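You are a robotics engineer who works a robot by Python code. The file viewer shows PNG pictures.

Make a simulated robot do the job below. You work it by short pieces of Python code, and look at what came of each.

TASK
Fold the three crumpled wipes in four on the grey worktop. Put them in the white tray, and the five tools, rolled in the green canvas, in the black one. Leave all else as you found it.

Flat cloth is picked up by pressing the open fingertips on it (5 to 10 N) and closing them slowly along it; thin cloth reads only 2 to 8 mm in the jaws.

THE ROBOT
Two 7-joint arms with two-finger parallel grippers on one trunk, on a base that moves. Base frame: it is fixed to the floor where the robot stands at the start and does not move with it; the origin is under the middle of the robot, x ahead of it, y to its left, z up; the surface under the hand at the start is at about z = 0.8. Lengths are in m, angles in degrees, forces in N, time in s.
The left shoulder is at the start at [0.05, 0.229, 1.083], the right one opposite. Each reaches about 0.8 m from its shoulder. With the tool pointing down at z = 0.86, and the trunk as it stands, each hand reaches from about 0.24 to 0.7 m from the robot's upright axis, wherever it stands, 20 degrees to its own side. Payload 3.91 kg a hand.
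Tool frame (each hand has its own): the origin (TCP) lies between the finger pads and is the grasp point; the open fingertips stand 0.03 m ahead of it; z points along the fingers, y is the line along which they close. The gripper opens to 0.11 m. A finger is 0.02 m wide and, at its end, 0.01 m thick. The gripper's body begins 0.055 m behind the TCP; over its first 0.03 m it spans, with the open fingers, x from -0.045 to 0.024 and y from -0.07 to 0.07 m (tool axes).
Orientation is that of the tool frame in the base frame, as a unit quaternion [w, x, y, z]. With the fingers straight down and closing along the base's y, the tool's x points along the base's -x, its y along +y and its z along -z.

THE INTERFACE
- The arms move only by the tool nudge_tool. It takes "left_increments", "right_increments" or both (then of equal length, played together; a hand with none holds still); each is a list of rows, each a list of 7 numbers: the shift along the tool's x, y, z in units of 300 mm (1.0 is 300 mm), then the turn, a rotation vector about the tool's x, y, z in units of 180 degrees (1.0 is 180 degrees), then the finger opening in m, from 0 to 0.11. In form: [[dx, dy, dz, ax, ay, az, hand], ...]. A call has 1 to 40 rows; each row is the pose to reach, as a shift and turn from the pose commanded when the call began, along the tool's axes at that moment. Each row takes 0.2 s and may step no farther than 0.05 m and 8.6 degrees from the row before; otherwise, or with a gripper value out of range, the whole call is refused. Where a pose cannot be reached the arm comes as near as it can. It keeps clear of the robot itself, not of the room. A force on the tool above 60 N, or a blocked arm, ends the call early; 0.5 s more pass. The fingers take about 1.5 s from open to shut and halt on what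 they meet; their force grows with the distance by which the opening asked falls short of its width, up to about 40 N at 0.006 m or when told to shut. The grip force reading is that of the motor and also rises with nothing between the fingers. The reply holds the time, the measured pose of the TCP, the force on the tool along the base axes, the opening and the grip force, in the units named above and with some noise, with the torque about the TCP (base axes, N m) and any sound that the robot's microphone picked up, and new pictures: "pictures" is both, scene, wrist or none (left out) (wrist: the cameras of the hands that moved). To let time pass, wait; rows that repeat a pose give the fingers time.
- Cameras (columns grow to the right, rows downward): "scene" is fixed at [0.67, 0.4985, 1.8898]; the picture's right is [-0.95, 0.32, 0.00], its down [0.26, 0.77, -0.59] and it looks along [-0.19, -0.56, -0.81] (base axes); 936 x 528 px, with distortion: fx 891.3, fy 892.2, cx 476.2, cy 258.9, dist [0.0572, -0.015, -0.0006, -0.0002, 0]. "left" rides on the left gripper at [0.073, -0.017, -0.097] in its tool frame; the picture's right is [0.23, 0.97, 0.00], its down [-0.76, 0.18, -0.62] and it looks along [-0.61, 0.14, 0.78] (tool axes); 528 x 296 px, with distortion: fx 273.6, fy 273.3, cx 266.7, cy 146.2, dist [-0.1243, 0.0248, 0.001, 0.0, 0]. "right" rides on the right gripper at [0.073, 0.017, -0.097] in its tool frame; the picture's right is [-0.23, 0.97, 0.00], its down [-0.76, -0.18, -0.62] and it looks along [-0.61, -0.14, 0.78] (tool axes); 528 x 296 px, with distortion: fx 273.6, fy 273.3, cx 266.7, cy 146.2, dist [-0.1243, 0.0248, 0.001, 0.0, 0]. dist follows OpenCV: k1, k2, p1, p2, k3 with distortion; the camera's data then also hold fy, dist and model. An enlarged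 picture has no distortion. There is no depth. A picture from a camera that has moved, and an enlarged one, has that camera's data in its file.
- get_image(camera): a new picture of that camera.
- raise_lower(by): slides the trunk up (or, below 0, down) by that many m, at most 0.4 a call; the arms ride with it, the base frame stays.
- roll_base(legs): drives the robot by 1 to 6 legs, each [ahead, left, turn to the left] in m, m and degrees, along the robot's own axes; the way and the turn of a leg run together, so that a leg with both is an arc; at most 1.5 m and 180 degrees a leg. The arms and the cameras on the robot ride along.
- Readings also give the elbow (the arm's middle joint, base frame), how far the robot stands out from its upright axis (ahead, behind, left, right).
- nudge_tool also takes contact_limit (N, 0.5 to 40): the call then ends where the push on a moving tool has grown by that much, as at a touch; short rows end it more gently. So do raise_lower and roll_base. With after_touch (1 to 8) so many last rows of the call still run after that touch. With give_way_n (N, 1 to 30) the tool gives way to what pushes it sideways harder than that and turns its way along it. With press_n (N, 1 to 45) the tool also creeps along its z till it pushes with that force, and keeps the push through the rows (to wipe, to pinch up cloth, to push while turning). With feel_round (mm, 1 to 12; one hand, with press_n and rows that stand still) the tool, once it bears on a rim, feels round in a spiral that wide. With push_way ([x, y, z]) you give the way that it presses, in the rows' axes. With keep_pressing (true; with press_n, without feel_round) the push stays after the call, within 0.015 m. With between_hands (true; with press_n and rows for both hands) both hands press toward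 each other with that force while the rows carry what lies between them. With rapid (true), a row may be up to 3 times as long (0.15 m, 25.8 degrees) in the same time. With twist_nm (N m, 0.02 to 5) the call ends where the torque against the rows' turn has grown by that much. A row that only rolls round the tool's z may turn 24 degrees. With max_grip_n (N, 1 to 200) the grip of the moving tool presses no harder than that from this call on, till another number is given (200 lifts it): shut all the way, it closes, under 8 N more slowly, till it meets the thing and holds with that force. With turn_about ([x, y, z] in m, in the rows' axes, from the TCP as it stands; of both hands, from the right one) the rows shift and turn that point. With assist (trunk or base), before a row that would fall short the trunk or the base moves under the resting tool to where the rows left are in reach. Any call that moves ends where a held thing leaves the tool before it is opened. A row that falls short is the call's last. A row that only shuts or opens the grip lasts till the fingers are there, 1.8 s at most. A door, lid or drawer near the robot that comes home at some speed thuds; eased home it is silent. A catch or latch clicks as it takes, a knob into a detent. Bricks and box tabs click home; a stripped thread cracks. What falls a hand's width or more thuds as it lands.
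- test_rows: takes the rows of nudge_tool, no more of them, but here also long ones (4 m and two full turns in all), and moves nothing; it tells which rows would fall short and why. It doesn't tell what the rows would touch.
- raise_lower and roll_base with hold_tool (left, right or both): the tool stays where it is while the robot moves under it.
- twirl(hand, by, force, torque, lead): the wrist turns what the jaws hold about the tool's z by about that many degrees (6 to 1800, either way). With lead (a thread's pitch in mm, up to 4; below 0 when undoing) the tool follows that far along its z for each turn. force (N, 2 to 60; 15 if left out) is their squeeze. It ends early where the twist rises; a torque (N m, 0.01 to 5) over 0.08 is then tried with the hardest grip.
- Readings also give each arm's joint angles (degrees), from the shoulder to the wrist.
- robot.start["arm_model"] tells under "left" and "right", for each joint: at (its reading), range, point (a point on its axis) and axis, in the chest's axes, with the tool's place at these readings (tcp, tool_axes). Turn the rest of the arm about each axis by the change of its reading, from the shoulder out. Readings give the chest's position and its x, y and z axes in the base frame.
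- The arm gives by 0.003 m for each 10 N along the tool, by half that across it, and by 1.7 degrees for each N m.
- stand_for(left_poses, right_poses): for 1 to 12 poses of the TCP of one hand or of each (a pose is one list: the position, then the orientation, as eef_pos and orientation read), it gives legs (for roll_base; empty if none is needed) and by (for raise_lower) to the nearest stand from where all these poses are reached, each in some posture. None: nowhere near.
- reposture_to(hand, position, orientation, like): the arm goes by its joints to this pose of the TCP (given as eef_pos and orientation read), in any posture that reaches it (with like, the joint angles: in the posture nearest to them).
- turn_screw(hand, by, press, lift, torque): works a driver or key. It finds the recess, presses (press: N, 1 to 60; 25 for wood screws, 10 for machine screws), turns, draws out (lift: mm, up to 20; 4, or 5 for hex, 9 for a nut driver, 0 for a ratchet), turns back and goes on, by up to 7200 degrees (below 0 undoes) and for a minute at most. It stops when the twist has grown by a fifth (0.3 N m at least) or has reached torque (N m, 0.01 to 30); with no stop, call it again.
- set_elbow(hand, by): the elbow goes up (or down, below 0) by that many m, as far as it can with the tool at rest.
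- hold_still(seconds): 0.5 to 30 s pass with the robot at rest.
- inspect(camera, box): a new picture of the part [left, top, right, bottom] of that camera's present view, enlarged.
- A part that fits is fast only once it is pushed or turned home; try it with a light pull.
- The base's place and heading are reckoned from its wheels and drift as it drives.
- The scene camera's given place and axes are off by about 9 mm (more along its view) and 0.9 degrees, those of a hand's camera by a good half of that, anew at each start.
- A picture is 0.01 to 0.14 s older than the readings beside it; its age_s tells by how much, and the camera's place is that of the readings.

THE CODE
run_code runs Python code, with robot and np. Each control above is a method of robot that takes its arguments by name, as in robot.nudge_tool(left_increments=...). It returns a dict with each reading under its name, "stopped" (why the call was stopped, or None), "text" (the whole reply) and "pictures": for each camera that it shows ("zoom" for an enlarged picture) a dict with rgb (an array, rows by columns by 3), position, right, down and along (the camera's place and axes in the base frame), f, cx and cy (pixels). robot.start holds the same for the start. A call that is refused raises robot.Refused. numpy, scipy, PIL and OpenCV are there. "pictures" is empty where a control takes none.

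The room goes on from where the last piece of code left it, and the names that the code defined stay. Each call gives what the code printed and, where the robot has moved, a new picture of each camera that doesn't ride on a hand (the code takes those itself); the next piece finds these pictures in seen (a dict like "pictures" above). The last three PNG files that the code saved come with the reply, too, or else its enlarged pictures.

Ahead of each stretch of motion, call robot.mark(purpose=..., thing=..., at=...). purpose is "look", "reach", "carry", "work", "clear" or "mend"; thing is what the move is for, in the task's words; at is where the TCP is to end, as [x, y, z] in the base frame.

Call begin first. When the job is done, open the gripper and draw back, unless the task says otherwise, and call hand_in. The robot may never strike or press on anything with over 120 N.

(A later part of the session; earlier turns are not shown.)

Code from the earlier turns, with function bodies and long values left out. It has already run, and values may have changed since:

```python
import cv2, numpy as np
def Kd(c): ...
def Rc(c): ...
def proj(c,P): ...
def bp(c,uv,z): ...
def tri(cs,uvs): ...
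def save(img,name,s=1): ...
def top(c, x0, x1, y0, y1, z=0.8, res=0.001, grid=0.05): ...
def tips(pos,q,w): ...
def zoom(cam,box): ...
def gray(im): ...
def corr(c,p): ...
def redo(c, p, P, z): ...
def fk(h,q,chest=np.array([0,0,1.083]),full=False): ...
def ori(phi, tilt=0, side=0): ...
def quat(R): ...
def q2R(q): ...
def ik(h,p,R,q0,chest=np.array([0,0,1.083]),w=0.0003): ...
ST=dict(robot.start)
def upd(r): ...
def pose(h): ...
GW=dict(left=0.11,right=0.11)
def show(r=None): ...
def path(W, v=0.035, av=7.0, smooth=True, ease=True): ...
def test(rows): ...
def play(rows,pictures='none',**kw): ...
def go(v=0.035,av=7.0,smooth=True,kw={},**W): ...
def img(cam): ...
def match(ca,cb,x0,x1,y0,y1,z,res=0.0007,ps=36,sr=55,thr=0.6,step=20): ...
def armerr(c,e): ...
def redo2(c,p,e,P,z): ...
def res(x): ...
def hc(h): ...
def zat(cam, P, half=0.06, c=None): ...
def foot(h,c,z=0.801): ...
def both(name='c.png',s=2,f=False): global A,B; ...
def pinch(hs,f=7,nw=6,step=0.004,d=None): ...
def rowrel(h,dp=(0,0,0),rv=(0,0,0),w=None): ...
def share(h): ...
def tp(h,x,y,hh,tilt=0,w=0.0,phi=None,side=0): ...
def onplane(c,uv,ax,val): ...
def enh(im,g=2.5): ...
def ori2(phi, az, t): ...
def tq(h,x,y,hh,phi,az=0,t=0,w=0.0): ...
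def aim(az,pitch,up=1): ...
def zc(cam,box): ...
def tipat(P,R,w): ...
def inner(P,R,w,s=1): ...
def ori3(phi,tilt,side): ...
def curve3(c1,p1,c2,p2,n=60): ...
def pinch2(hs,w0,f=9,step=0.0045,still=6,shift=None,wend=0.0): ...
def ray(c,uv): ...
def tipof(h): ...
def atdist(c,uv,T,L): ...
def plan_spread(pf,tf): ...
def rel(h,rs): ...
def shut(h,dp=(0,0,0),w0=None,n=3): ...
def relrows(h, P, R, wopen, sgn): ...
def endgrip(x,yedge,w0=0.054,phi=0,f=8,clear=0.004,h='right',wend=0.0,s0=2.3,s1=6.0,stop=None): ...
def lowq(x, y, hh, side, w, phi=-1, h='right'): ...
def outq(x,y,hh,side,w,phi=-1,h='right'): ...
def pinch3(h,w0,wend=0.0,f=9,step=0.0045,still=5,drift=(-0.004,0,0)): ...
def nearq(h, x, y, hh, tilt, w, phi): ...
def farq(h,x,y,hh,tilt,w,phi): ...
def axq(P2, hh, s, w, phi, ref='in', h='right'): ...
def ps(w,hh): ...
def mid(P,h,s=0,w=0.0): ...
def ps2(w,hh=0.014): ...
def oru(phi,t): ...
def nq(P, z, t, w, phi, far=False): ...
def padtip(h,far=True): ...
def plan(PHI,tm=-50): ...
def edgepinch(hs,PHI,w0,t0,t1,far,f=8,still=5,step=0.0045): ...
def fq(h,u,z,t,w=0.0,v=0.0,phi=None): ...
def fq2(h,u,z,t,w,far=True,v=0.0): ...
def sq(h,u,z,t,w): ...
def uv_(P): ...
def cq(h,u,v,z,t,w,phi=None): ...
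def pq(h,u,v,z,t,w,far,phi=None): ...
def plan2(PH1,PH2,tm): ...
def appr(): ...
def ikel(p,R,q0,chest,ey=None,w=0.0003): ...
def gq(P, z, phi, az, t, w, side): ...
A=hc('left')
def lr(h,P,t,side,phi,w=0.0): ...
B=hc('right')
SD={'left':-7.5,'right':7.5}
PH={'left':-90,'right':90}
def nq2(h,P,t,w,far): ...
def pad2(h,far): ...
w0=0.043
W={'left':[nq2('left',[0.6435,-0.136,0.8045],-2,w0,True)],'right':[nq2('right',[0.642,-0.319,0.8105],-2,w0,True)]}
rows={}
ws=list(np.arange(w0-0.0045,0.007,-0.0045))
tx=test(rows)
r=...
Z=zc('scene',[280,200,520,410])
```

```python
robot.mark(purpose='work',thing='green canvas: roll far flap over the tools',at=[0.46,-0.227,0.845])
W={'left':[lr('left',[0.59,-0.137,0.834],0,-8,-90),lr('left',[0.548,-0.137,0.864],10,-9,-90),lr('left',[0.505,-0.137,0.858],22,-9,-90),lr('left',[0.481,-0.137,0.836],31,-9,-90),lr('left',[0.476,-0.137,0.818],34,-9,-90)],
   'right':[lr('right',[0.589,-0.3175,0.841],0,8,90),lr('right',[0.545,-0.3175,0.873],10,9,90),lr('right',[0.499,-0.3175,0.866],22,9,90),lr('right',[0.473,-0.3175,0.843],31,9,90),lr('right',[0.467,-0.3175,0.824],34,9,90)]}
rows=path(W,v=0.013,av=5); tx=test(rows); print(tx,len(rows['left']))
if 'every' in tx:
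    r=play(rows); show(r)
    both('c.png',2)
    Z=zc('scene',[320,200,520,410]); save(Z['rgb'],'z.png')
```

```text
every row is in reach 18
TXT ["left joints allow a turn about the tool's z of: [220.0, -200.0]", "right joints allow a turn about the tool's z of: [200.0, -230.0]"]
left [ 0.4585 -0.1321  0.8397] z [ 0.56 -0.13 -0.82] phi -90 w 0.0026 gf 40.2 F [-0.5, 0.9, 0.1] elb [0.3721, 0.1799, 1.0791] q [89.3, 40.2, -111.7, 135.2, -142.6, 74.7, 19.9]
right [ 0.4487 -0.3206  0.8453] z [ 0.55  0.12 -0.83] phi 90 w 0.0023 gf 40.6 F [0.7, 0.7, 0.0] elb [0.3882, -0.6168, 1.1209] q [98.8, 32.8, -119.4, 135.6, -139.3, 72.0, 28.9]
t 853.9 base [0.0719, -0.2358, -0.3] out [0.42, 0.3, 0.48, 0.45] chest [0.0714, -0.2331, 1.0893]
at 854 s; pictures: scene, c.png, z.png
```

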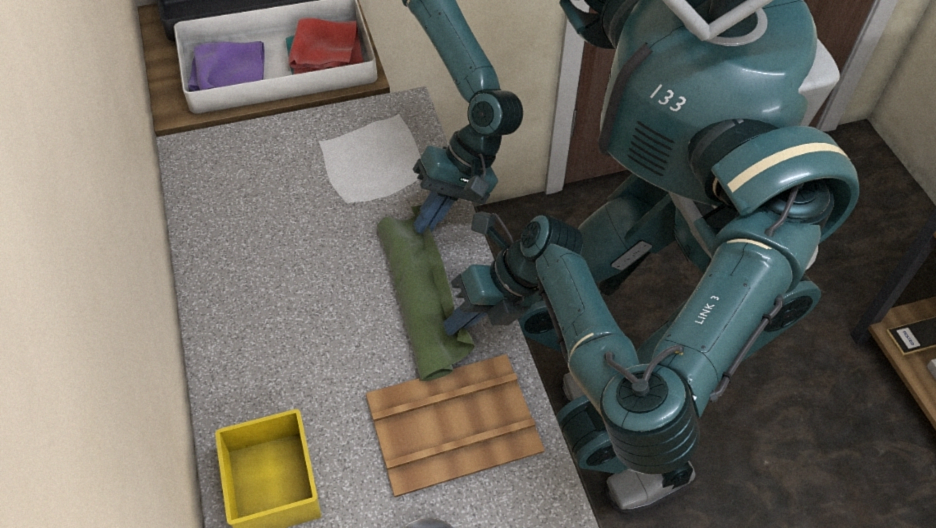

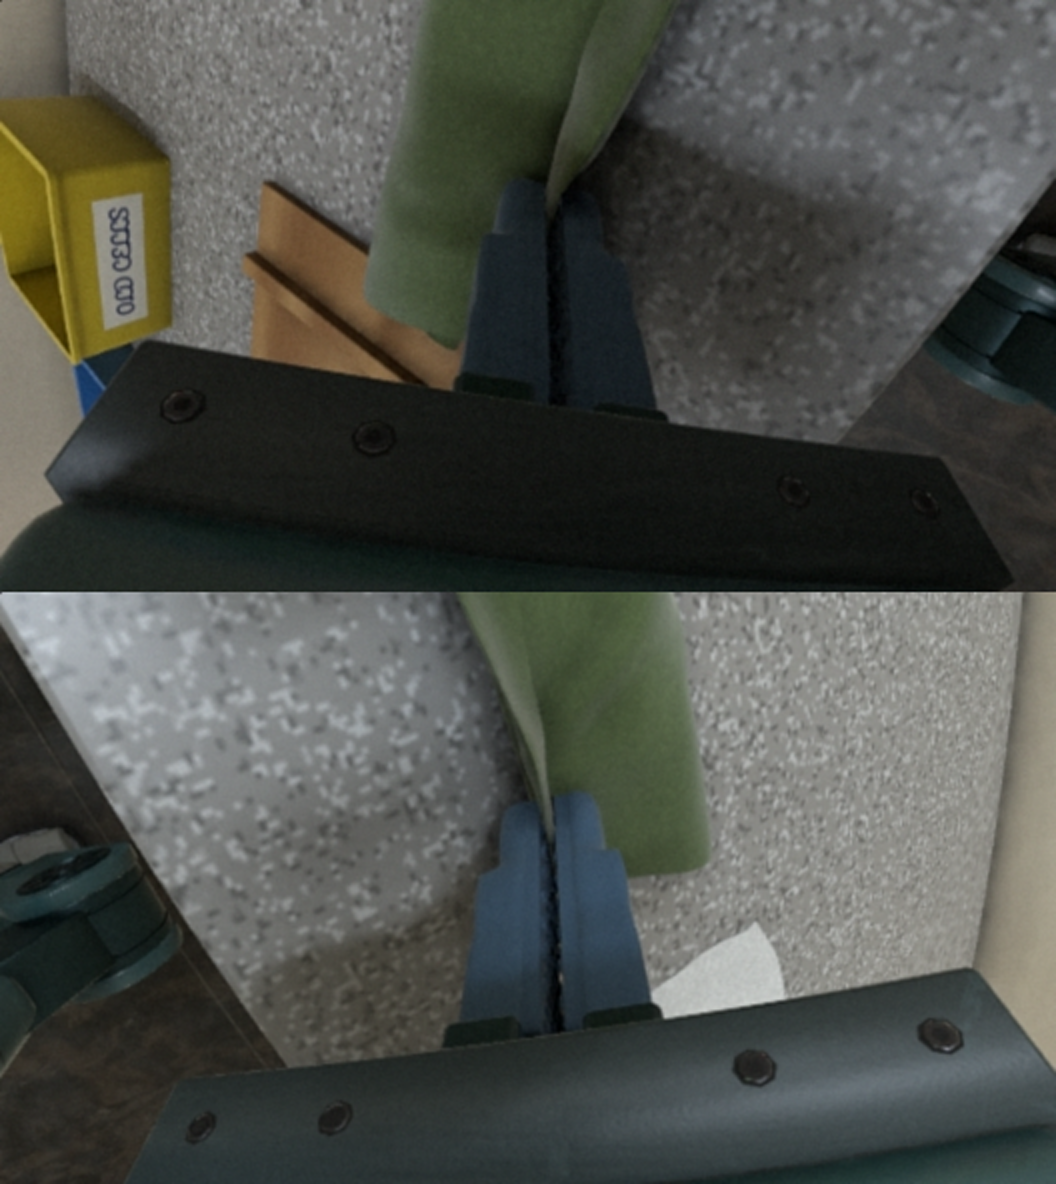

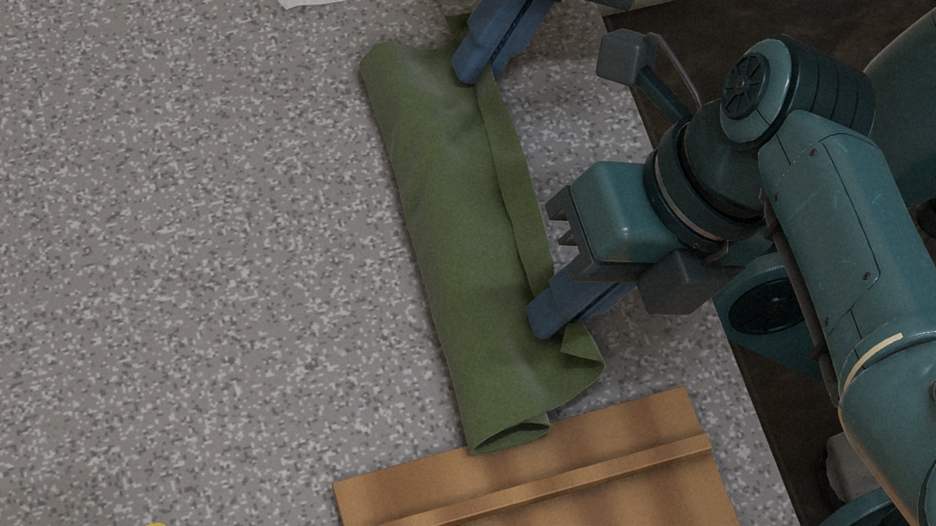

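```python
W={'left':[lr('left',[0.470,-0.137,0.811],34,-9,-90)],'right':[lr('right',[0.461,-0.3175,0.818],34,9,90)]}
rows=path(W,v=0.007)
for h in rows:
    p,R,w=rows[h][-1]; rows[h]+=[(p,R,0.016)]
r=play(rows); show(r)
robot.mark(purpose='clear',thing='green canvas roll',at=[0.42,-0.227,0.90])
W={'left':[lr('left',[0.445,-0.137,0.811],26,-9,-90,0.016),lr('left',[0.428,-0.13,0.83],20,-9,-90,0.016),lr('left',[0.42,-0.06,0.90],14,-8,-85,0.016),lr('left',[0.41,0.03,0.95],10,-4,-75,0.016)],
   'right':[lr('right',[0.436,-0.3175,0.818],26,9,90,0.016),lr('right',[0.42,-0.3175,0.837],20,8,90,0.02),lr('right',[0.45,-0.285,0.872],10,4,88,0.055),lr('right',[0.497,-0.235,0.872],0,0,86,0.085)]}
rows=path(W,v=0.025); tx=test(rows); print(tx,len(rows['left']))
if 'every' in tx:
    r=play(rows); show(r)
    B=hc('right'); save(foot('right',B,0.803),'r.png',2)
    Z=zc('scene',[320,200,520,410]); save(Z['rgb'],'z.png')
    save(np.vstack([top(Z,0.40,0.58,-0.40,-0.04,z=0.812,res=0.0004,grid=0.02),top(B,0.40,0.58,-0.40,-0.04,z=0.812,res=0.0004,grid=0.02)]),'t.png')
```

```text
TXT ["left joints allow a turn about the tool's z of: [230.0, -200.0]", "right joints allow a turn about the tool's z of: [190.0, -230.0]"]
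left [ 0.4536 -0.1331  0.8348] z [ 0.56 -0.13 -0.82] phi -90 w 0.0157 gf 0.2 F [-0.1, 1.2, 0.4] elb [0.3718, 0.18, 1.074] q [88.4, 40.1, -112.0, 135.7, -143.8, 74.8, 20.7]
right [ 0.4445 -0.3213  0.8429] z [ 0.56  0.13 -0.82] phi 90 w 0.0165 gf 0.0 F [0.8, 0.7, 0.1] elb [0.3889, -0.616, 1.121] q [98.9, 32.5, -120.6, 136.5, -141.1, 72.2, 30.8]
t 860.0 base [0.0719, -0.2358, -0.3] out [0.42, 0.3, 0.48, 0.45] chest [0.0713, -0.2331, 1.0888]
every row is in reach 12
TXT ["left joints allow a turn about the tool's z of: [150.0, -180.0]", "right joints allow a turn about the tool's z of: [210.0, -160.0]"]
left [0.404  0.0311 0.9801] z [ 0.18 -0.07 -0.98] phi -75 w 0.0157 gf 0.1 F [-0.4, 1.0, 0.0] elb [0.2069, 0.2928, 1.123] q [113.6, 76.9, -96.8, 136.3, -81.5, 88.8, -14.5]
right [ 0.4961 -0.2352  0.9026] z [ 0.    0.01 -1.  ] phi 86 w 0.0853 gf 0.1 F [0.1, 0.3, 0.5] elb [0.418, -0.52, 1.1561] q [103.6, 14.0, -105.4, 95.9, -77.7, 76.6, -7.5]
t 862.9 base [0.0719, -0.2359, -0.3] out [0.48, 0.3, 0.59, 0.34] chest [0.0714, -0.2332, 1.0895]
at 863 s; pictures: scene, r.png, z.png, t.png
```

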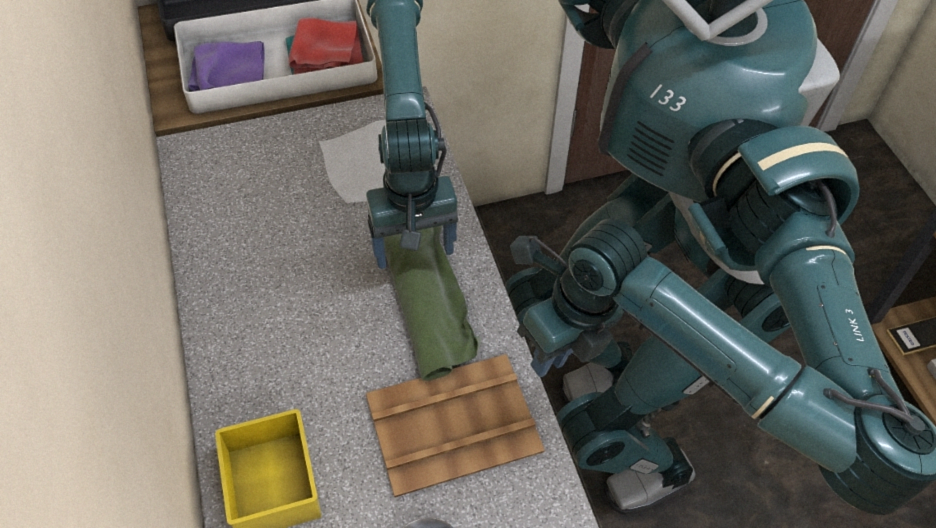

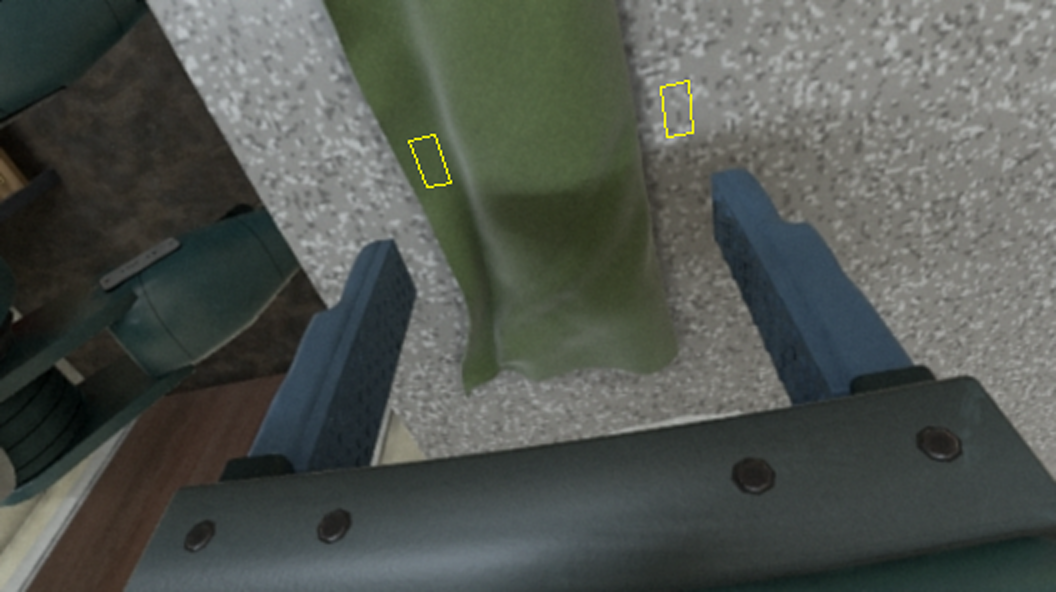

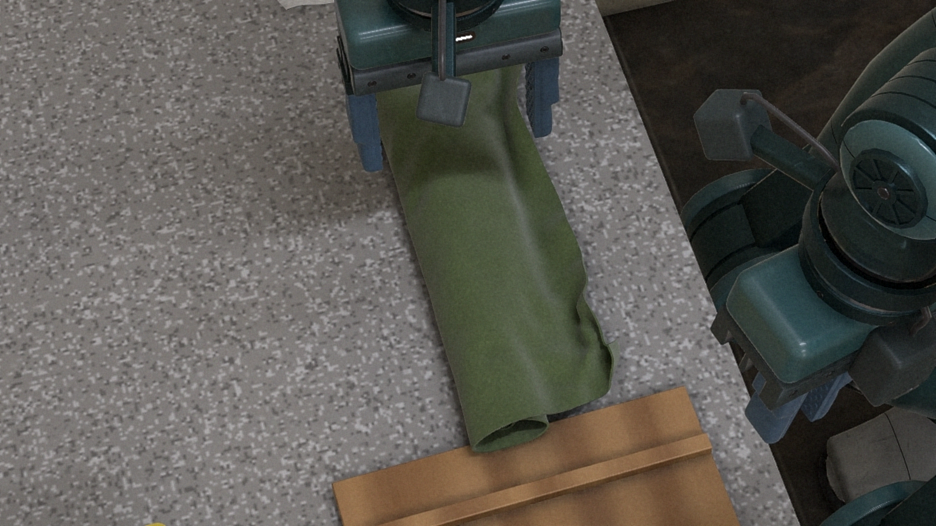

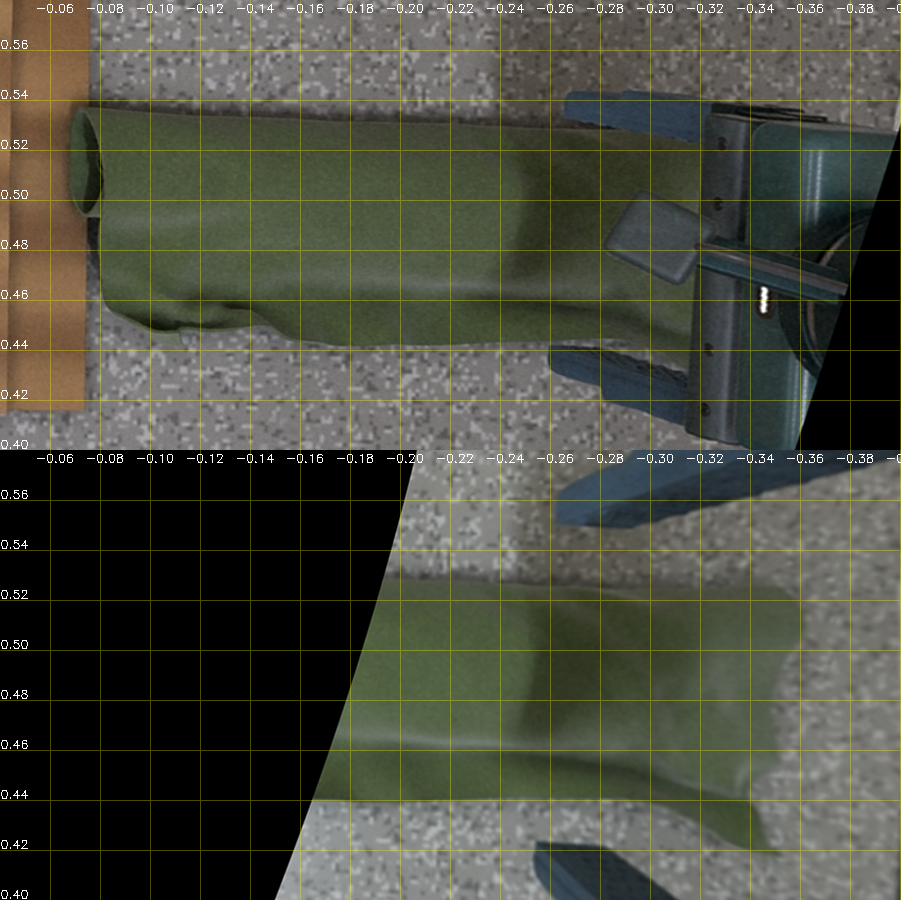

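```python
robot.mark(purpose='reach',thing='canvas roll with the five tools',at=[0.507,-0.217,0.8365])
R0=ori(87.5,0)
W={'right':[tipat([0.501,-0.219,0.835],R0,0.076),tipat([0.501,-0.217,0.8068],R0,0.074)]}
rows=path(W,v=0.016); r=play(rows); print(ST['right_wrist_force'],tipof('right'))
rows=[rowrel('right',dp=(0.0015*(i+1),0,0),w=w) for i,w in enumerate((0.066,0.058,0.05,0.044))]+[rowrel('right',dp=(0.006,0,0),w=0.012)]*3
r=upd(robot.nudge_tool(right_increments=rows,pictures='none',max_grip_n=20)); GW['right']=0.012; show(r)
B=hc('right'); save(B['rgb'],'r.png',2)
Z=zc('scene',[320,200,520,410]); save(Z['rgb'],'z.png')
```

```text
[0.3, 0.6, 0.5] [ 0.5013 -0.2177  0.8066]
TXT ["right joints allow a turn about the tool's z of: [200.0, -160.0]"]
left [0.4034 0.031  0.98  ] z [ 0.18 -0.07 -0.98] phi -75 w 0.0157 gf 0.1 F [-0.4, 1.0, 0.7] elb [0.2072, 0.2931, 1.1228] q [113.6, 76.9, -96.8, 136.5, -81.6, 88.8, -14.3]
right [ 0.5069 -0.2169  0.8391] z [ 0. -0. -1.] phi 88 w 0.0287 gf 16.7 F [-1.1, 1.1, 5.2] elb [0.4279, -0.493, 1.118] q [96.6, 8.8, -109.1, 89.4, -83.1, 72.2, -9.6]
t 867.1 base [0.072, -0.2358, -0.3] out [0.49, 0.3, 0.59, 0.32] chest [0.071, -0.2331, 1.0895]
at 867 s; pictures: scene, r.png, z.png
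```

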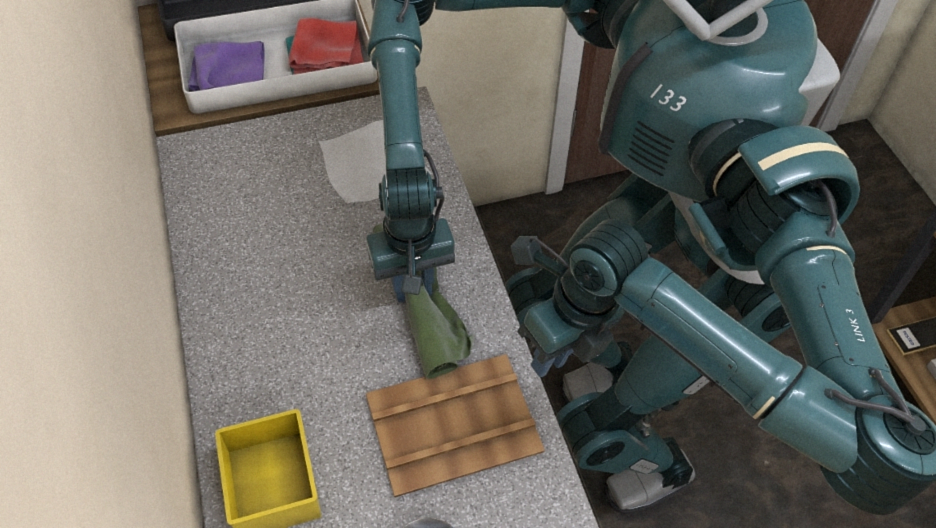

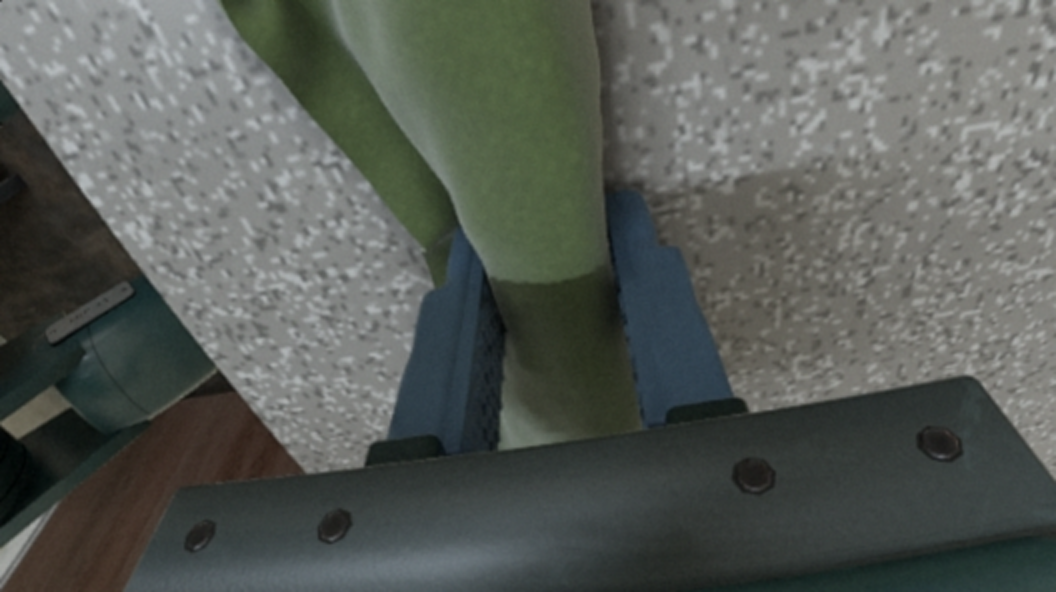

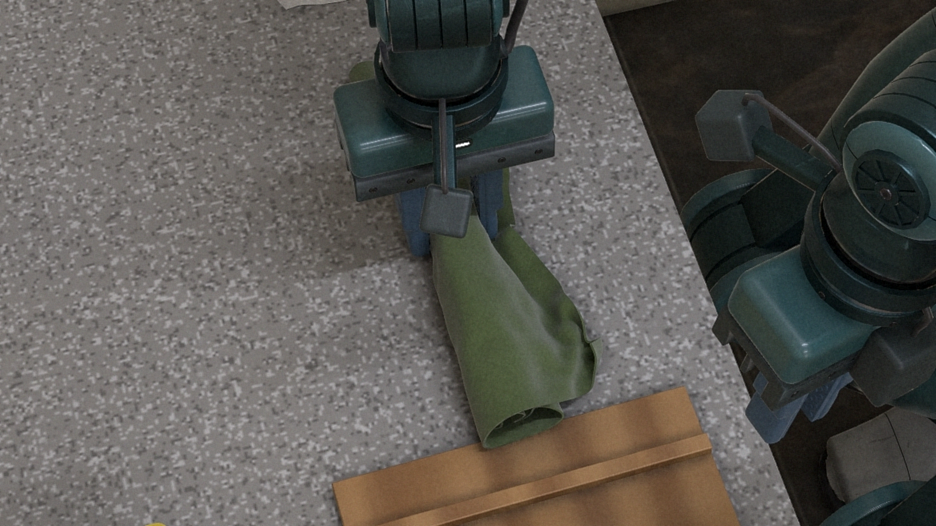

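```python
r=upd(robot.hold_still(seconds=0.6)); print(ST['right_grip_width'],ST['right_grasp_force'],ST['right_wrist_force'])
if ST['right_grasp_force']>14 and ST['right_grip_width']>0.022:
    robot.mark(purpose='carry',thing='canvas roll with the five tools to the black tray',at=[0.595,-0.91,0.845])
    W={'right':[tipat([0.507,-0.219,0.825],R0,0.012),tipat([0.509,-0.228,0.852],R0,0.012)]}
    rows=path(W,v=0.01); r=play(rows); show(r)
B=hc('right'); save(B['rgb'],'r.png',2)
A=hc('left'); save(A['rgb'],'l.png',2)
Z=zc('scene',[320,190,520,400]); save(Z['rgb'],'z.png')
```

```text
0.0278 14.4 [2.6, 1.0, 6.3]
TXT ["right joints allow a turn about the tool's z of: [210.0, -160.0]"]
left [0.4038 0.031  0.9801] z [ 0.18 -0.07 -0.98] phi -75 w 0.0157 gf 0.1 F [-0.1, 0.7, 0.6] elb [0.2072, 0.2931, 1.1228] q [113.6, 76.8, -96.8, 136.4, -81.5, 88.8, -14.3]
right [ 0.508  -0.2283  0.879 ] z [-0.  0. -1.] phi 88 w 0.0264 gf 18.6 F [-0.5, 0.6, -0.8] elb [0.4232, -0.5069, 1.144] q [101.3, 11.5, -107.3, 91.7, -78.8, 74.9, -10.9]
t 869.7 base [0.0719, -0.2358, -0.3] out [0.5, 0.3, 0.59, 0.33] chest [0.0714, -0.2331, 1.0893]
at 871 s; pictures: scene, r.png, l.png, z.png
```

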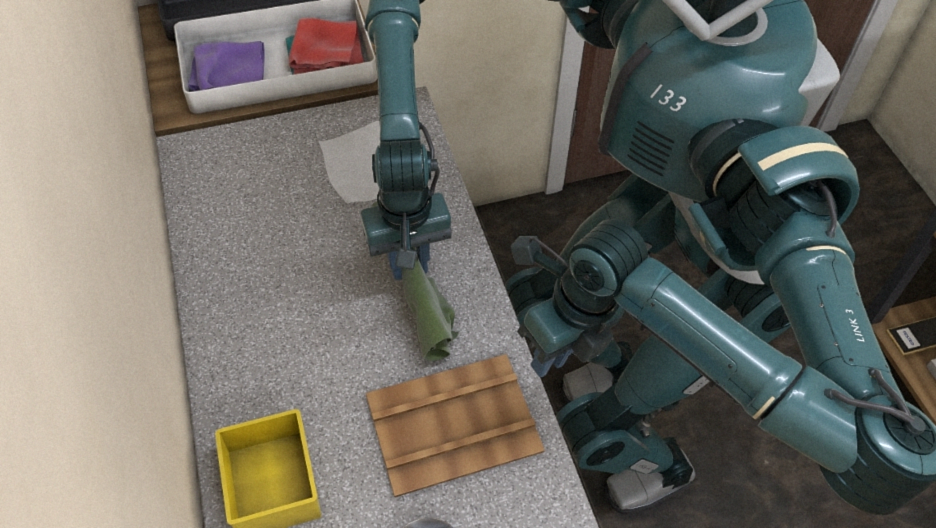

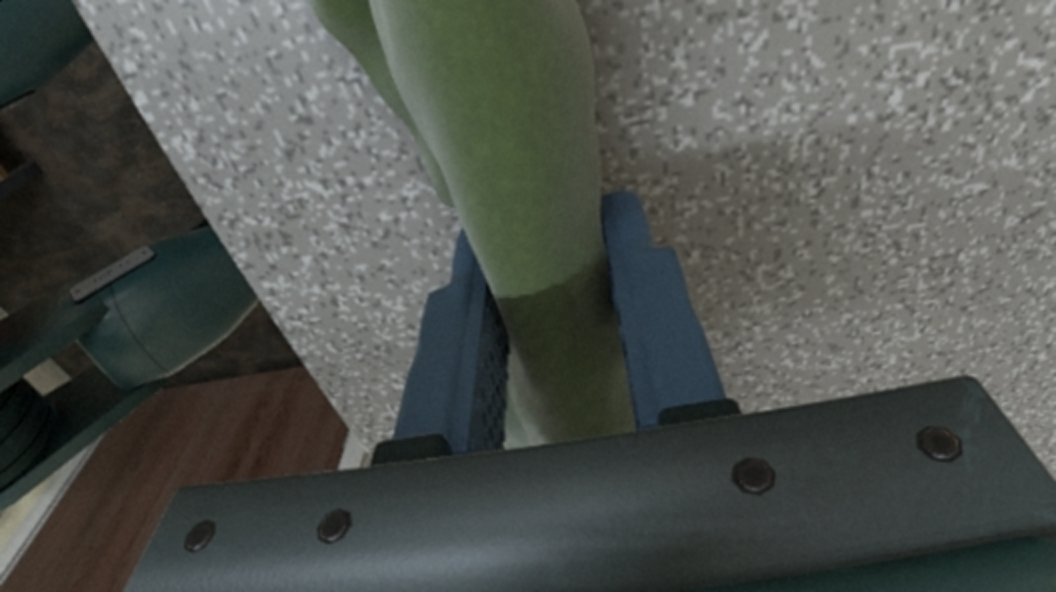

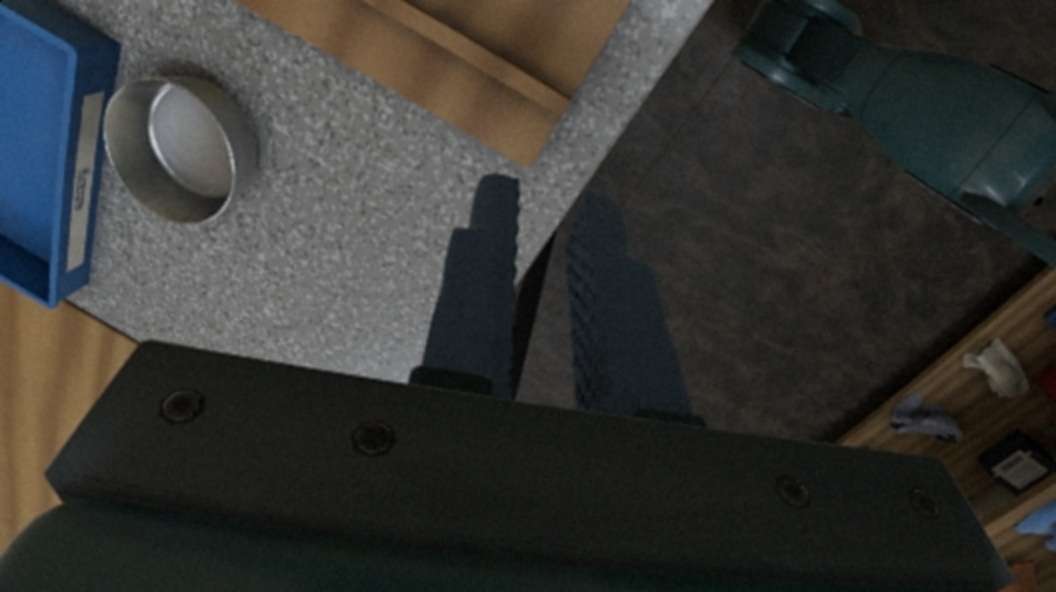

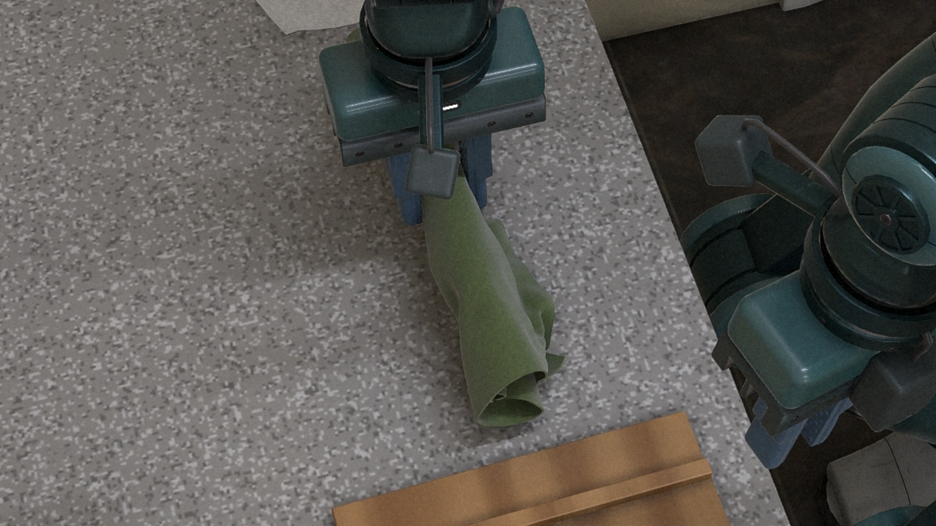

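```python
W={'right':[tipat([0.52,-0.25,0.90],ori(78,0),0.012),tipat([0.55,-0.33,0.935],ori(42,0),0.012),tipat([0.585,-0.44,0.942],ori(-2,0),0.012)]}
rows=path(W,v=0.016,av=5); tx=test(rows); print(tx,len(rows['right']))
r=play(rows); show(r)
B=hc('right'); save(B['rgb'],'r.png',2)
Z=zc('scene',[210,60,450,220]); save(Z['rgb'],'z.png')
Z2=zc('scene',[140,0,400,120]); save(Z2['rgb'],'z2.png')
```

```text
every row is in reach 21
STOPPED stopped in row 10 (right hand): the held thing left the tool; the commanded pose is now the measured one
TXT ["right joints allow a turn about the tool's z of: [180.0, -180.0]", 'stopped in row 10 (right hand): the held thing left the tool; the commanded pose is now the measured one']
left [0.4037 0.031  0.98  ] z [ 0.18 -0.07 -0.98] phi -75 w 0.0157 gf 0.0 F [-0.5, 1.0, 0.3] elb [0.2072, 0.2931, 1.1228] q [113.6, 76.9, -96.8, 136.4, -81.5, 88.8, -14.3]
right [ 0.543  -0.3094  0.9613] z [-0.  0. -1.] phi 51 w 0.013 gf 0.0 F [0.4, 0.8, 0.3] elb [0.3959, -0.5689, 1.1851] q [110.1, 23.4, -105.8, 91.4, -71.4, 82.5, 13.5]
t 873.2 base [0.0719, -0.2358, -0.3] out [0.56, 0.3, 0.59, 0.4] chest [0.0713, -0.2332, 1.0893]
at 873 s; pictures: scene, r.png, z.png, z2.png
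```

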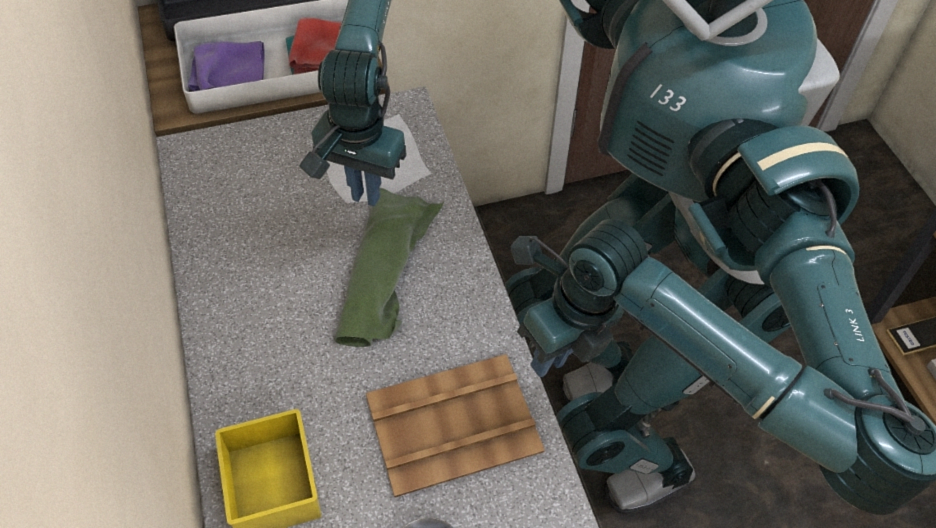

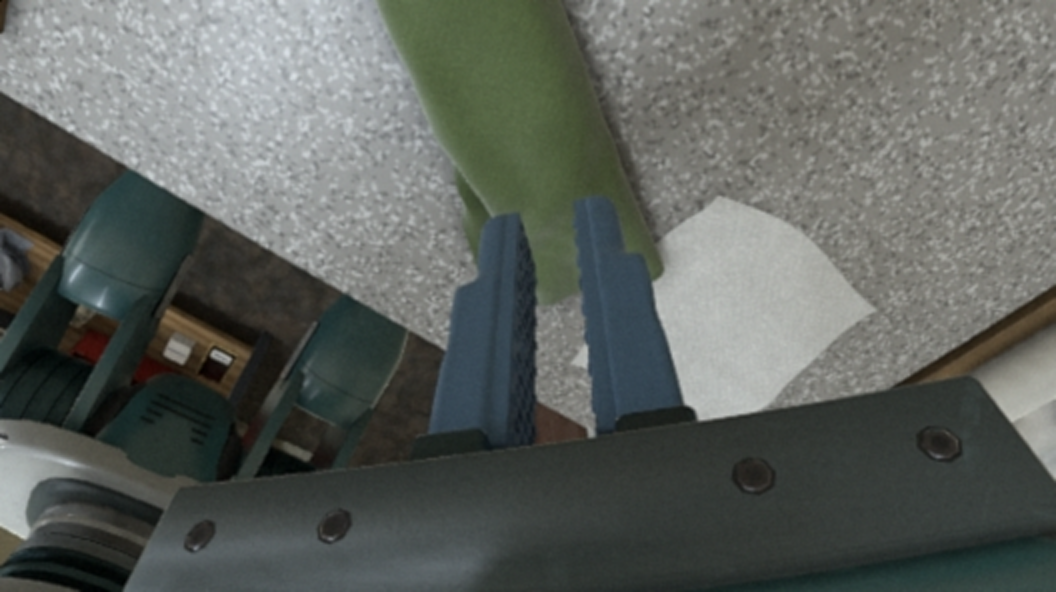

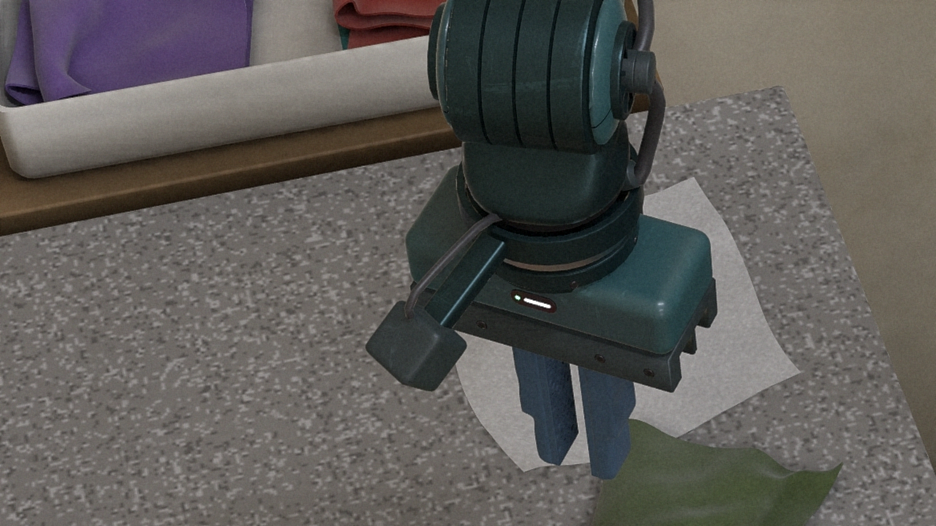

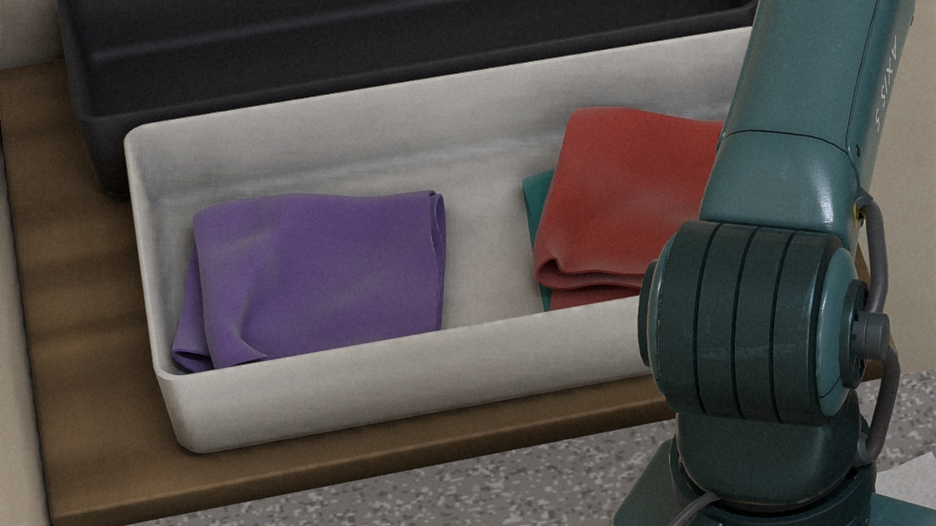

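```python
print(r['text'][:1500])
Z=zc('scene',[300,170,480,370]); save(enh(Z['rgb'],2.0),'z.png')
save(top(Z,0.39,0.68,-0.46,-0.10,z=0.808,res=0.0004,grid=0.02),'t.png')
Z2=zc('scene',[320,305,410,360]); save(enh(Z2['rgb'],1.5),'z2.png')
```

```text
t: 873.2
left_eef_pos: [0.4037, 0.031, 0.98]
left_orientation: [-0.028, 0.792, -0.603, 0.091]
left_wrist_force: [-0.5, 1.0, 0.3]
left_ft_torque: [-0.14, -0.05, -0.04]
left_grip_width: 0.0157
left_grasp_force: 0.0
left_joint angles: [113.6, 76.9, -96.8, 136.4, -81.5, 88.8, -14.3]
left_elbow: [0.2072, 0.2931, 1.1228]
right_eef_pos: [0.543, -0.3094, 0.9613]
right_orientation: [-0.001, 0.904, 0.427, -0.002]
right_wrist_force: [0.4, 0.8, 0.3]
right_ft_torque: [-0.15, 0.05, 0.0]
right_grip_width: 0.013
right_grasp_force: 0.0
right_joint angles: [110.1, 23.4, -105.8, 91.4, -71.4, 82.5, 13.5]
right_elbow: [0.3959, -0.5689, 1.1851]
right joints allow a turn about the tool's z of: [180.0, -180.0]
trunk travel left (down, up): [-0.309, 0.194]
robot x, y, heading: [0.0719, -0.2358, -0.3]
stands out: [0.56, 0.3, 0.59, 0.4]
chest position: [0.0713, -0.2332, 1.0893]
chest axes: [[1.0, -0.0043, 0.0001], [0.0043, 1.0, 0.0], [-0.0001, 0.0, 1.0]]
stopped in row 10 (right hand): the held thing left the tool; the commanded pose is now the measured one
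at 873 s; pictures: z.png, t.png, z2.png
```

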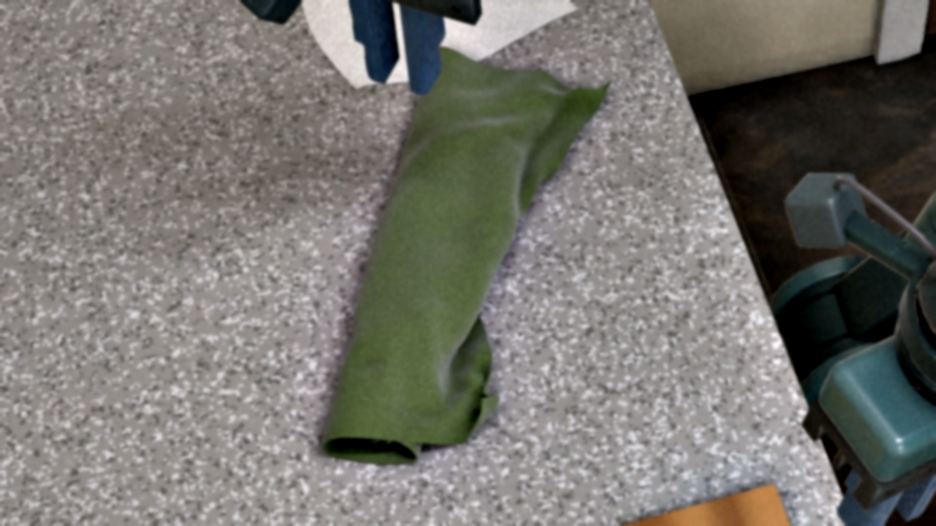

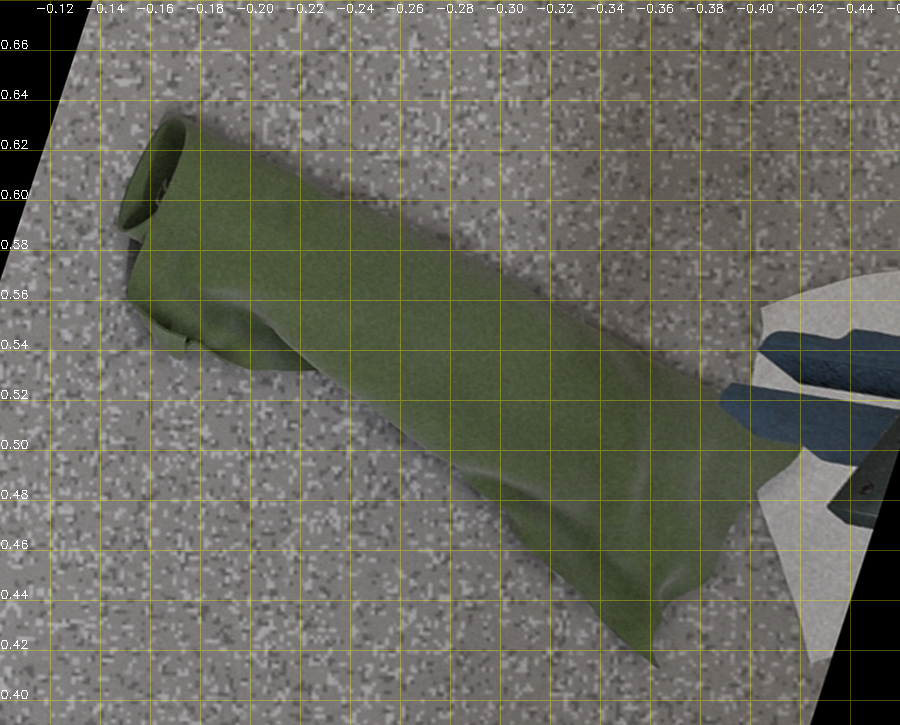

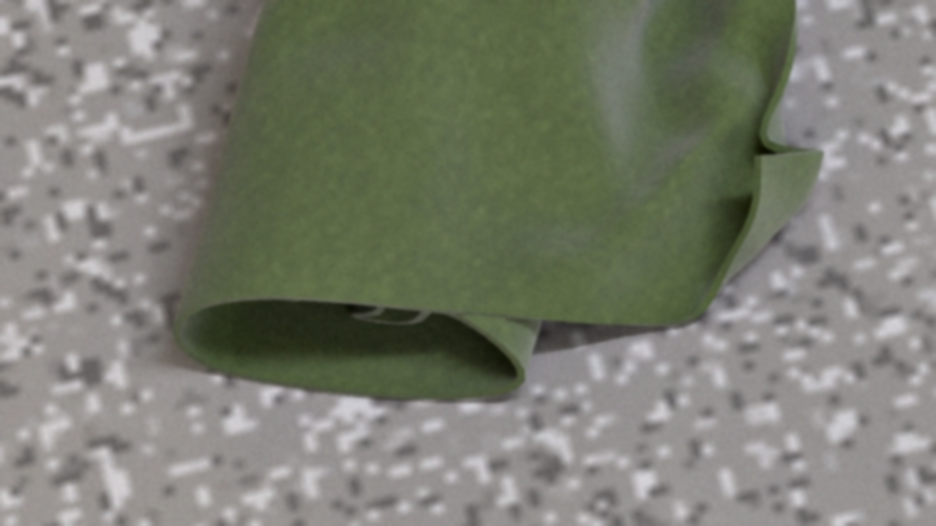

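```python
Z2=zc('scene',[140,0,400,120])
for nm,uv in dict(black_farleft_rim=(84,115),white_far=(128,128),white_near=(160,378),black_right=(752,5)).items(): print(nm,bp(Z2,uv,0.85)[0].round(3))
B=hc('right'); save(enh(top(B,0.42,0.66,-0.44,-0.14,z=0.81,res=0.0004,grid=0),3.0),'t.png')
```

```text
black_farleft_rim [ 0.763 -0.87   0.85 ]
white_far [ 0.744 -0.854  0.85 ]
white_near [ 0.754 -0.676  0.85 ]
black_right [ 0.436 -0.856  0.85 ]
at 873 s; pictures: t.png
```

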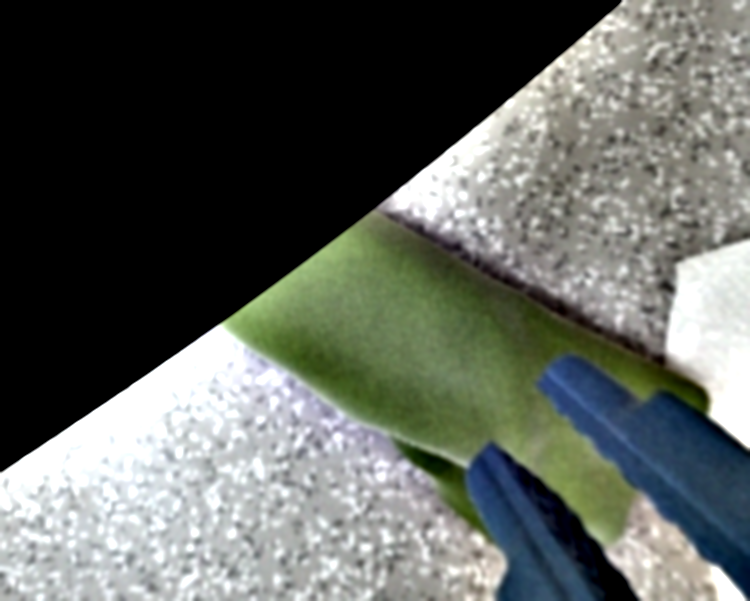

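```python
for by in (-0.29,-0.32):
    ch=np.array([0.071,by+0.003,1.089]); q=np.array(ST['right_joint angles'],float); print('base',by)
    for P,phi,side in [([0.5425,-0.281,0.806],63,0),([0.57,-0.42,0.92],25,0),([0.597,-0.60,0.935],-2,-5),([0.597,-0.78,0.94],-2,-12),([0.597,-0.93,0.93],-2,-20),([0.597,-0.935,0.875],-2,-20),([0.597,-0.912,0.812],-2,-10)]:
        p,R,_=tipat(P,ori(phi,0,side),0); a=ikel(p,R,q,ch); q=a[0]; pts=fk('right',q,ch,True)[2]; print(P,a,'wrist',pts[5].round(3))
```

```text
base -0.29
[0.5425, -0.281, 0.806] (array([  97.,    9., -111.,   82.,  -80.,   72.,    8.]), np.float64(0.0), np.float64(0.0), array([ 0.429, -0.544,  1.117])) wrist [ 0.545 -0.284  1.028]
[0.57, -0.42, 0.92] (array([ 111.,   30., -111.,   89.,  -72.,   81.,   30.]), np.float64(0.0), np.float64(0.0), array([ 0.384, -0.653,  1.182])) wrist [ 0.572 -0.425  1.14 ]
[0.597, -0.6, 0.935] (array([ 115.,   45., -117.,   83.,  -76.,   87.,   34.]), np.float64(0.0), np.float64(0.0), array([ 0.334, -0.724,  1.179])) wrist [ 0.596 -0.576  1.153]
[0.597, -0.78, 0.94] (array([ 117.,   55., -122.,   68.,  -84.,   89.,   11.]), np.float64(0.0), np.float64(0.0), array([ 0.298, -0.76 ,  1.166])) wrist [ 0.596 -0.736  1.158]
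[0.597, -0.93, 0.93] (array([ 109.,   53., -125.,   41.,  -88.,   82.,  -12.]), np.float64(0.0), np.float64(0.0), array([ 0.314, -0.753,  1.145])) wrist [ 0.596 -0.855  1.13 ]
[0.597, -0.935, 0.875] (array([ 103.,   53., -124.,   40.,  -86.,   76.,  -11.]), np.float64(0.0), np.float64(0.0), array([ 0.318, -0.754,  1.122])) wrist [ 0.597 -0.859  1.086]
[0.597, -0.912, 0.812] (array([  92.,   51., -118.,   31.,  -76.,   74.,  -18.]), np.float64(0.0), np.float64(0.0), array([ 0.332, -0.744,  1.086])) wrist [ 0.595 -0.877  1.032]
base -0.32
[0.5425, -0.281, 0.806] (array([  96.,    3., -110.,   77.,  -79.,   72.,    8.]), np.float64(0.0), np.float64(0.0), array([ 0.431, -0.546,  1.114])) wrist [ 0.541 -0.278  1.027]
[0.57, -0.42, 0.92] (array([ 110.,   25., -110.,   87.,  -71.,   80.,   32.]), np.float64(0.0), np.float64(0.0), array([ 0.394, -0.66 ,  1.184])) wrist [ 0.572 -0.421  1.137]
[0.597, -0.6, 0.935] (array([ 115.,   42., -117.,   84.,  -75.,   86.,   38.]), np.float64(0.0), np.float64(0.0), array([ 0.344, -0.741,  1.183])) wrist [ 0.596 -0.578  1.152]
[0.597, -0.78, 0.94] (array([ 118.,   54., -123.,   72.,  -83.,   89.,   16.]), np.float64(0.0), np.float64(0.0), array([ 0.301, -0.786,  1.171])) wrist [ 0.596 -0.74   1.157]
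[0.597, -0.93, 0.93] (array([ 113.,   54., -127.,   50.,  -89.,   83.,   -5.]), np.float64(0.0), np.float64(0.0), array([ 0.304, -0.788,  1.154])) wrist [ 0.598 -0.854  1.137]
[0.597, -0.935, 0.875] (array([ 106.,   55., -127.,   50.,  -88.,   76.,   -4.]), np.float64(0.0), np.float64(0.0), array([ 0.309, -0.79 ,  1.132])) wrist [ 0.595 -0.862  1.077]
[0.597, -0.912, 0.812] (array([  96.,   54., -122.,   44.,  -78.,   73.,   -9.]), np.float64(0.0), np.float64(0.0), array([ 0.319, -0.785,  1.1  ])) wrist [ 0.594 -0.876  1.025]
at 873 s; pictures: none, as the robot has not moved
```

```python
robot.mark(purpose='mend',thing='canvas roll: take stand for the black tray and grip anew',at=[0.541,-0.282,0.885])
r=upd(robot.roll_base(legs=[[-0.002,-0.085,0]],hold_tool='right')); GW['right']=ST['right_grip_width']; show(r)
W={'right':[tipat([0.541,-0.284,0.858],ori(62,0),0.095)]}
rows=path(W,v=0.016); print(test(rows)); r=play(rows); show(r)
B=hc('right'); save(foot('right',B,0.803),'r.png',2)
save(enh(top(B,0.42,0.66,-0.44,-0.14,z=0.806,res=0.0004,grid=0.02),1.5),'t.png')
Z=zc('scene',[300,170,480,370]); save(enh(Z['rgb'],2.0),'z.png')
```

```text
left [ 0.4015 -0.0533  0.9797] z [ 0.18 -0.07 -0.98] phi -75 w 0.0157 gf 0.0 F [-0.4, 1.0, 0.0] elb [0.205, 0.2078, 1.123] q [113.6, 76.8, -96.8, 136.4, -81.5, 88.8, -14.3]
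right [ 0.5432 -0.3083  0.9612] z [-0.  0. -1.] phi 50 w 0.013 gf 0.0 F [0.4, 0.6, 0.4] elb [0.4129, -0.577, 1.1801] q [108.0, 9.0, -103.5, 80.1, -70.2, 83.3, 17.1]
t 875.6 base [0.0694, -0.3213, -0.2] out [0.56, 0.3, 0.59, 0.32] chest [0.069, -0.317, 1.0891]
every row is in reach
TXT ["right joints allow a turn about the tool's z of: [170.0, -180.0]"]
left [ 0.4016 -0.0536  0.9798] z [ 0.18 -0.07 -0.98] phi -75 w 0.0157 gf 0.0 F [-0.1, 1.3, 0.4] elb [0.205, 0.2078, 1.123] q [113.6, 76.8, -96.8, 136.4, -81.5, 88.8, -14.3]
right [ 0.5413 -0.2841  0.8878] z [-0. -0. -1.] phi 62 w 0.0954 gf 0.1 F [0.3, 0.8, 0.2] elb [0.424, -0.5531, 1.14] q [100.4, 4.4, -106.5, 77.9, -76.2, 77.5, 8.2]
t 877.3 base [0.0694, -0.3214, -0.2] out [0.55, 0.3, 0.59, 0.3] chest [0.0691, -0.3173, 1.0891]
at 877 s; pictures: scene, r.png, t.png, z.png
```

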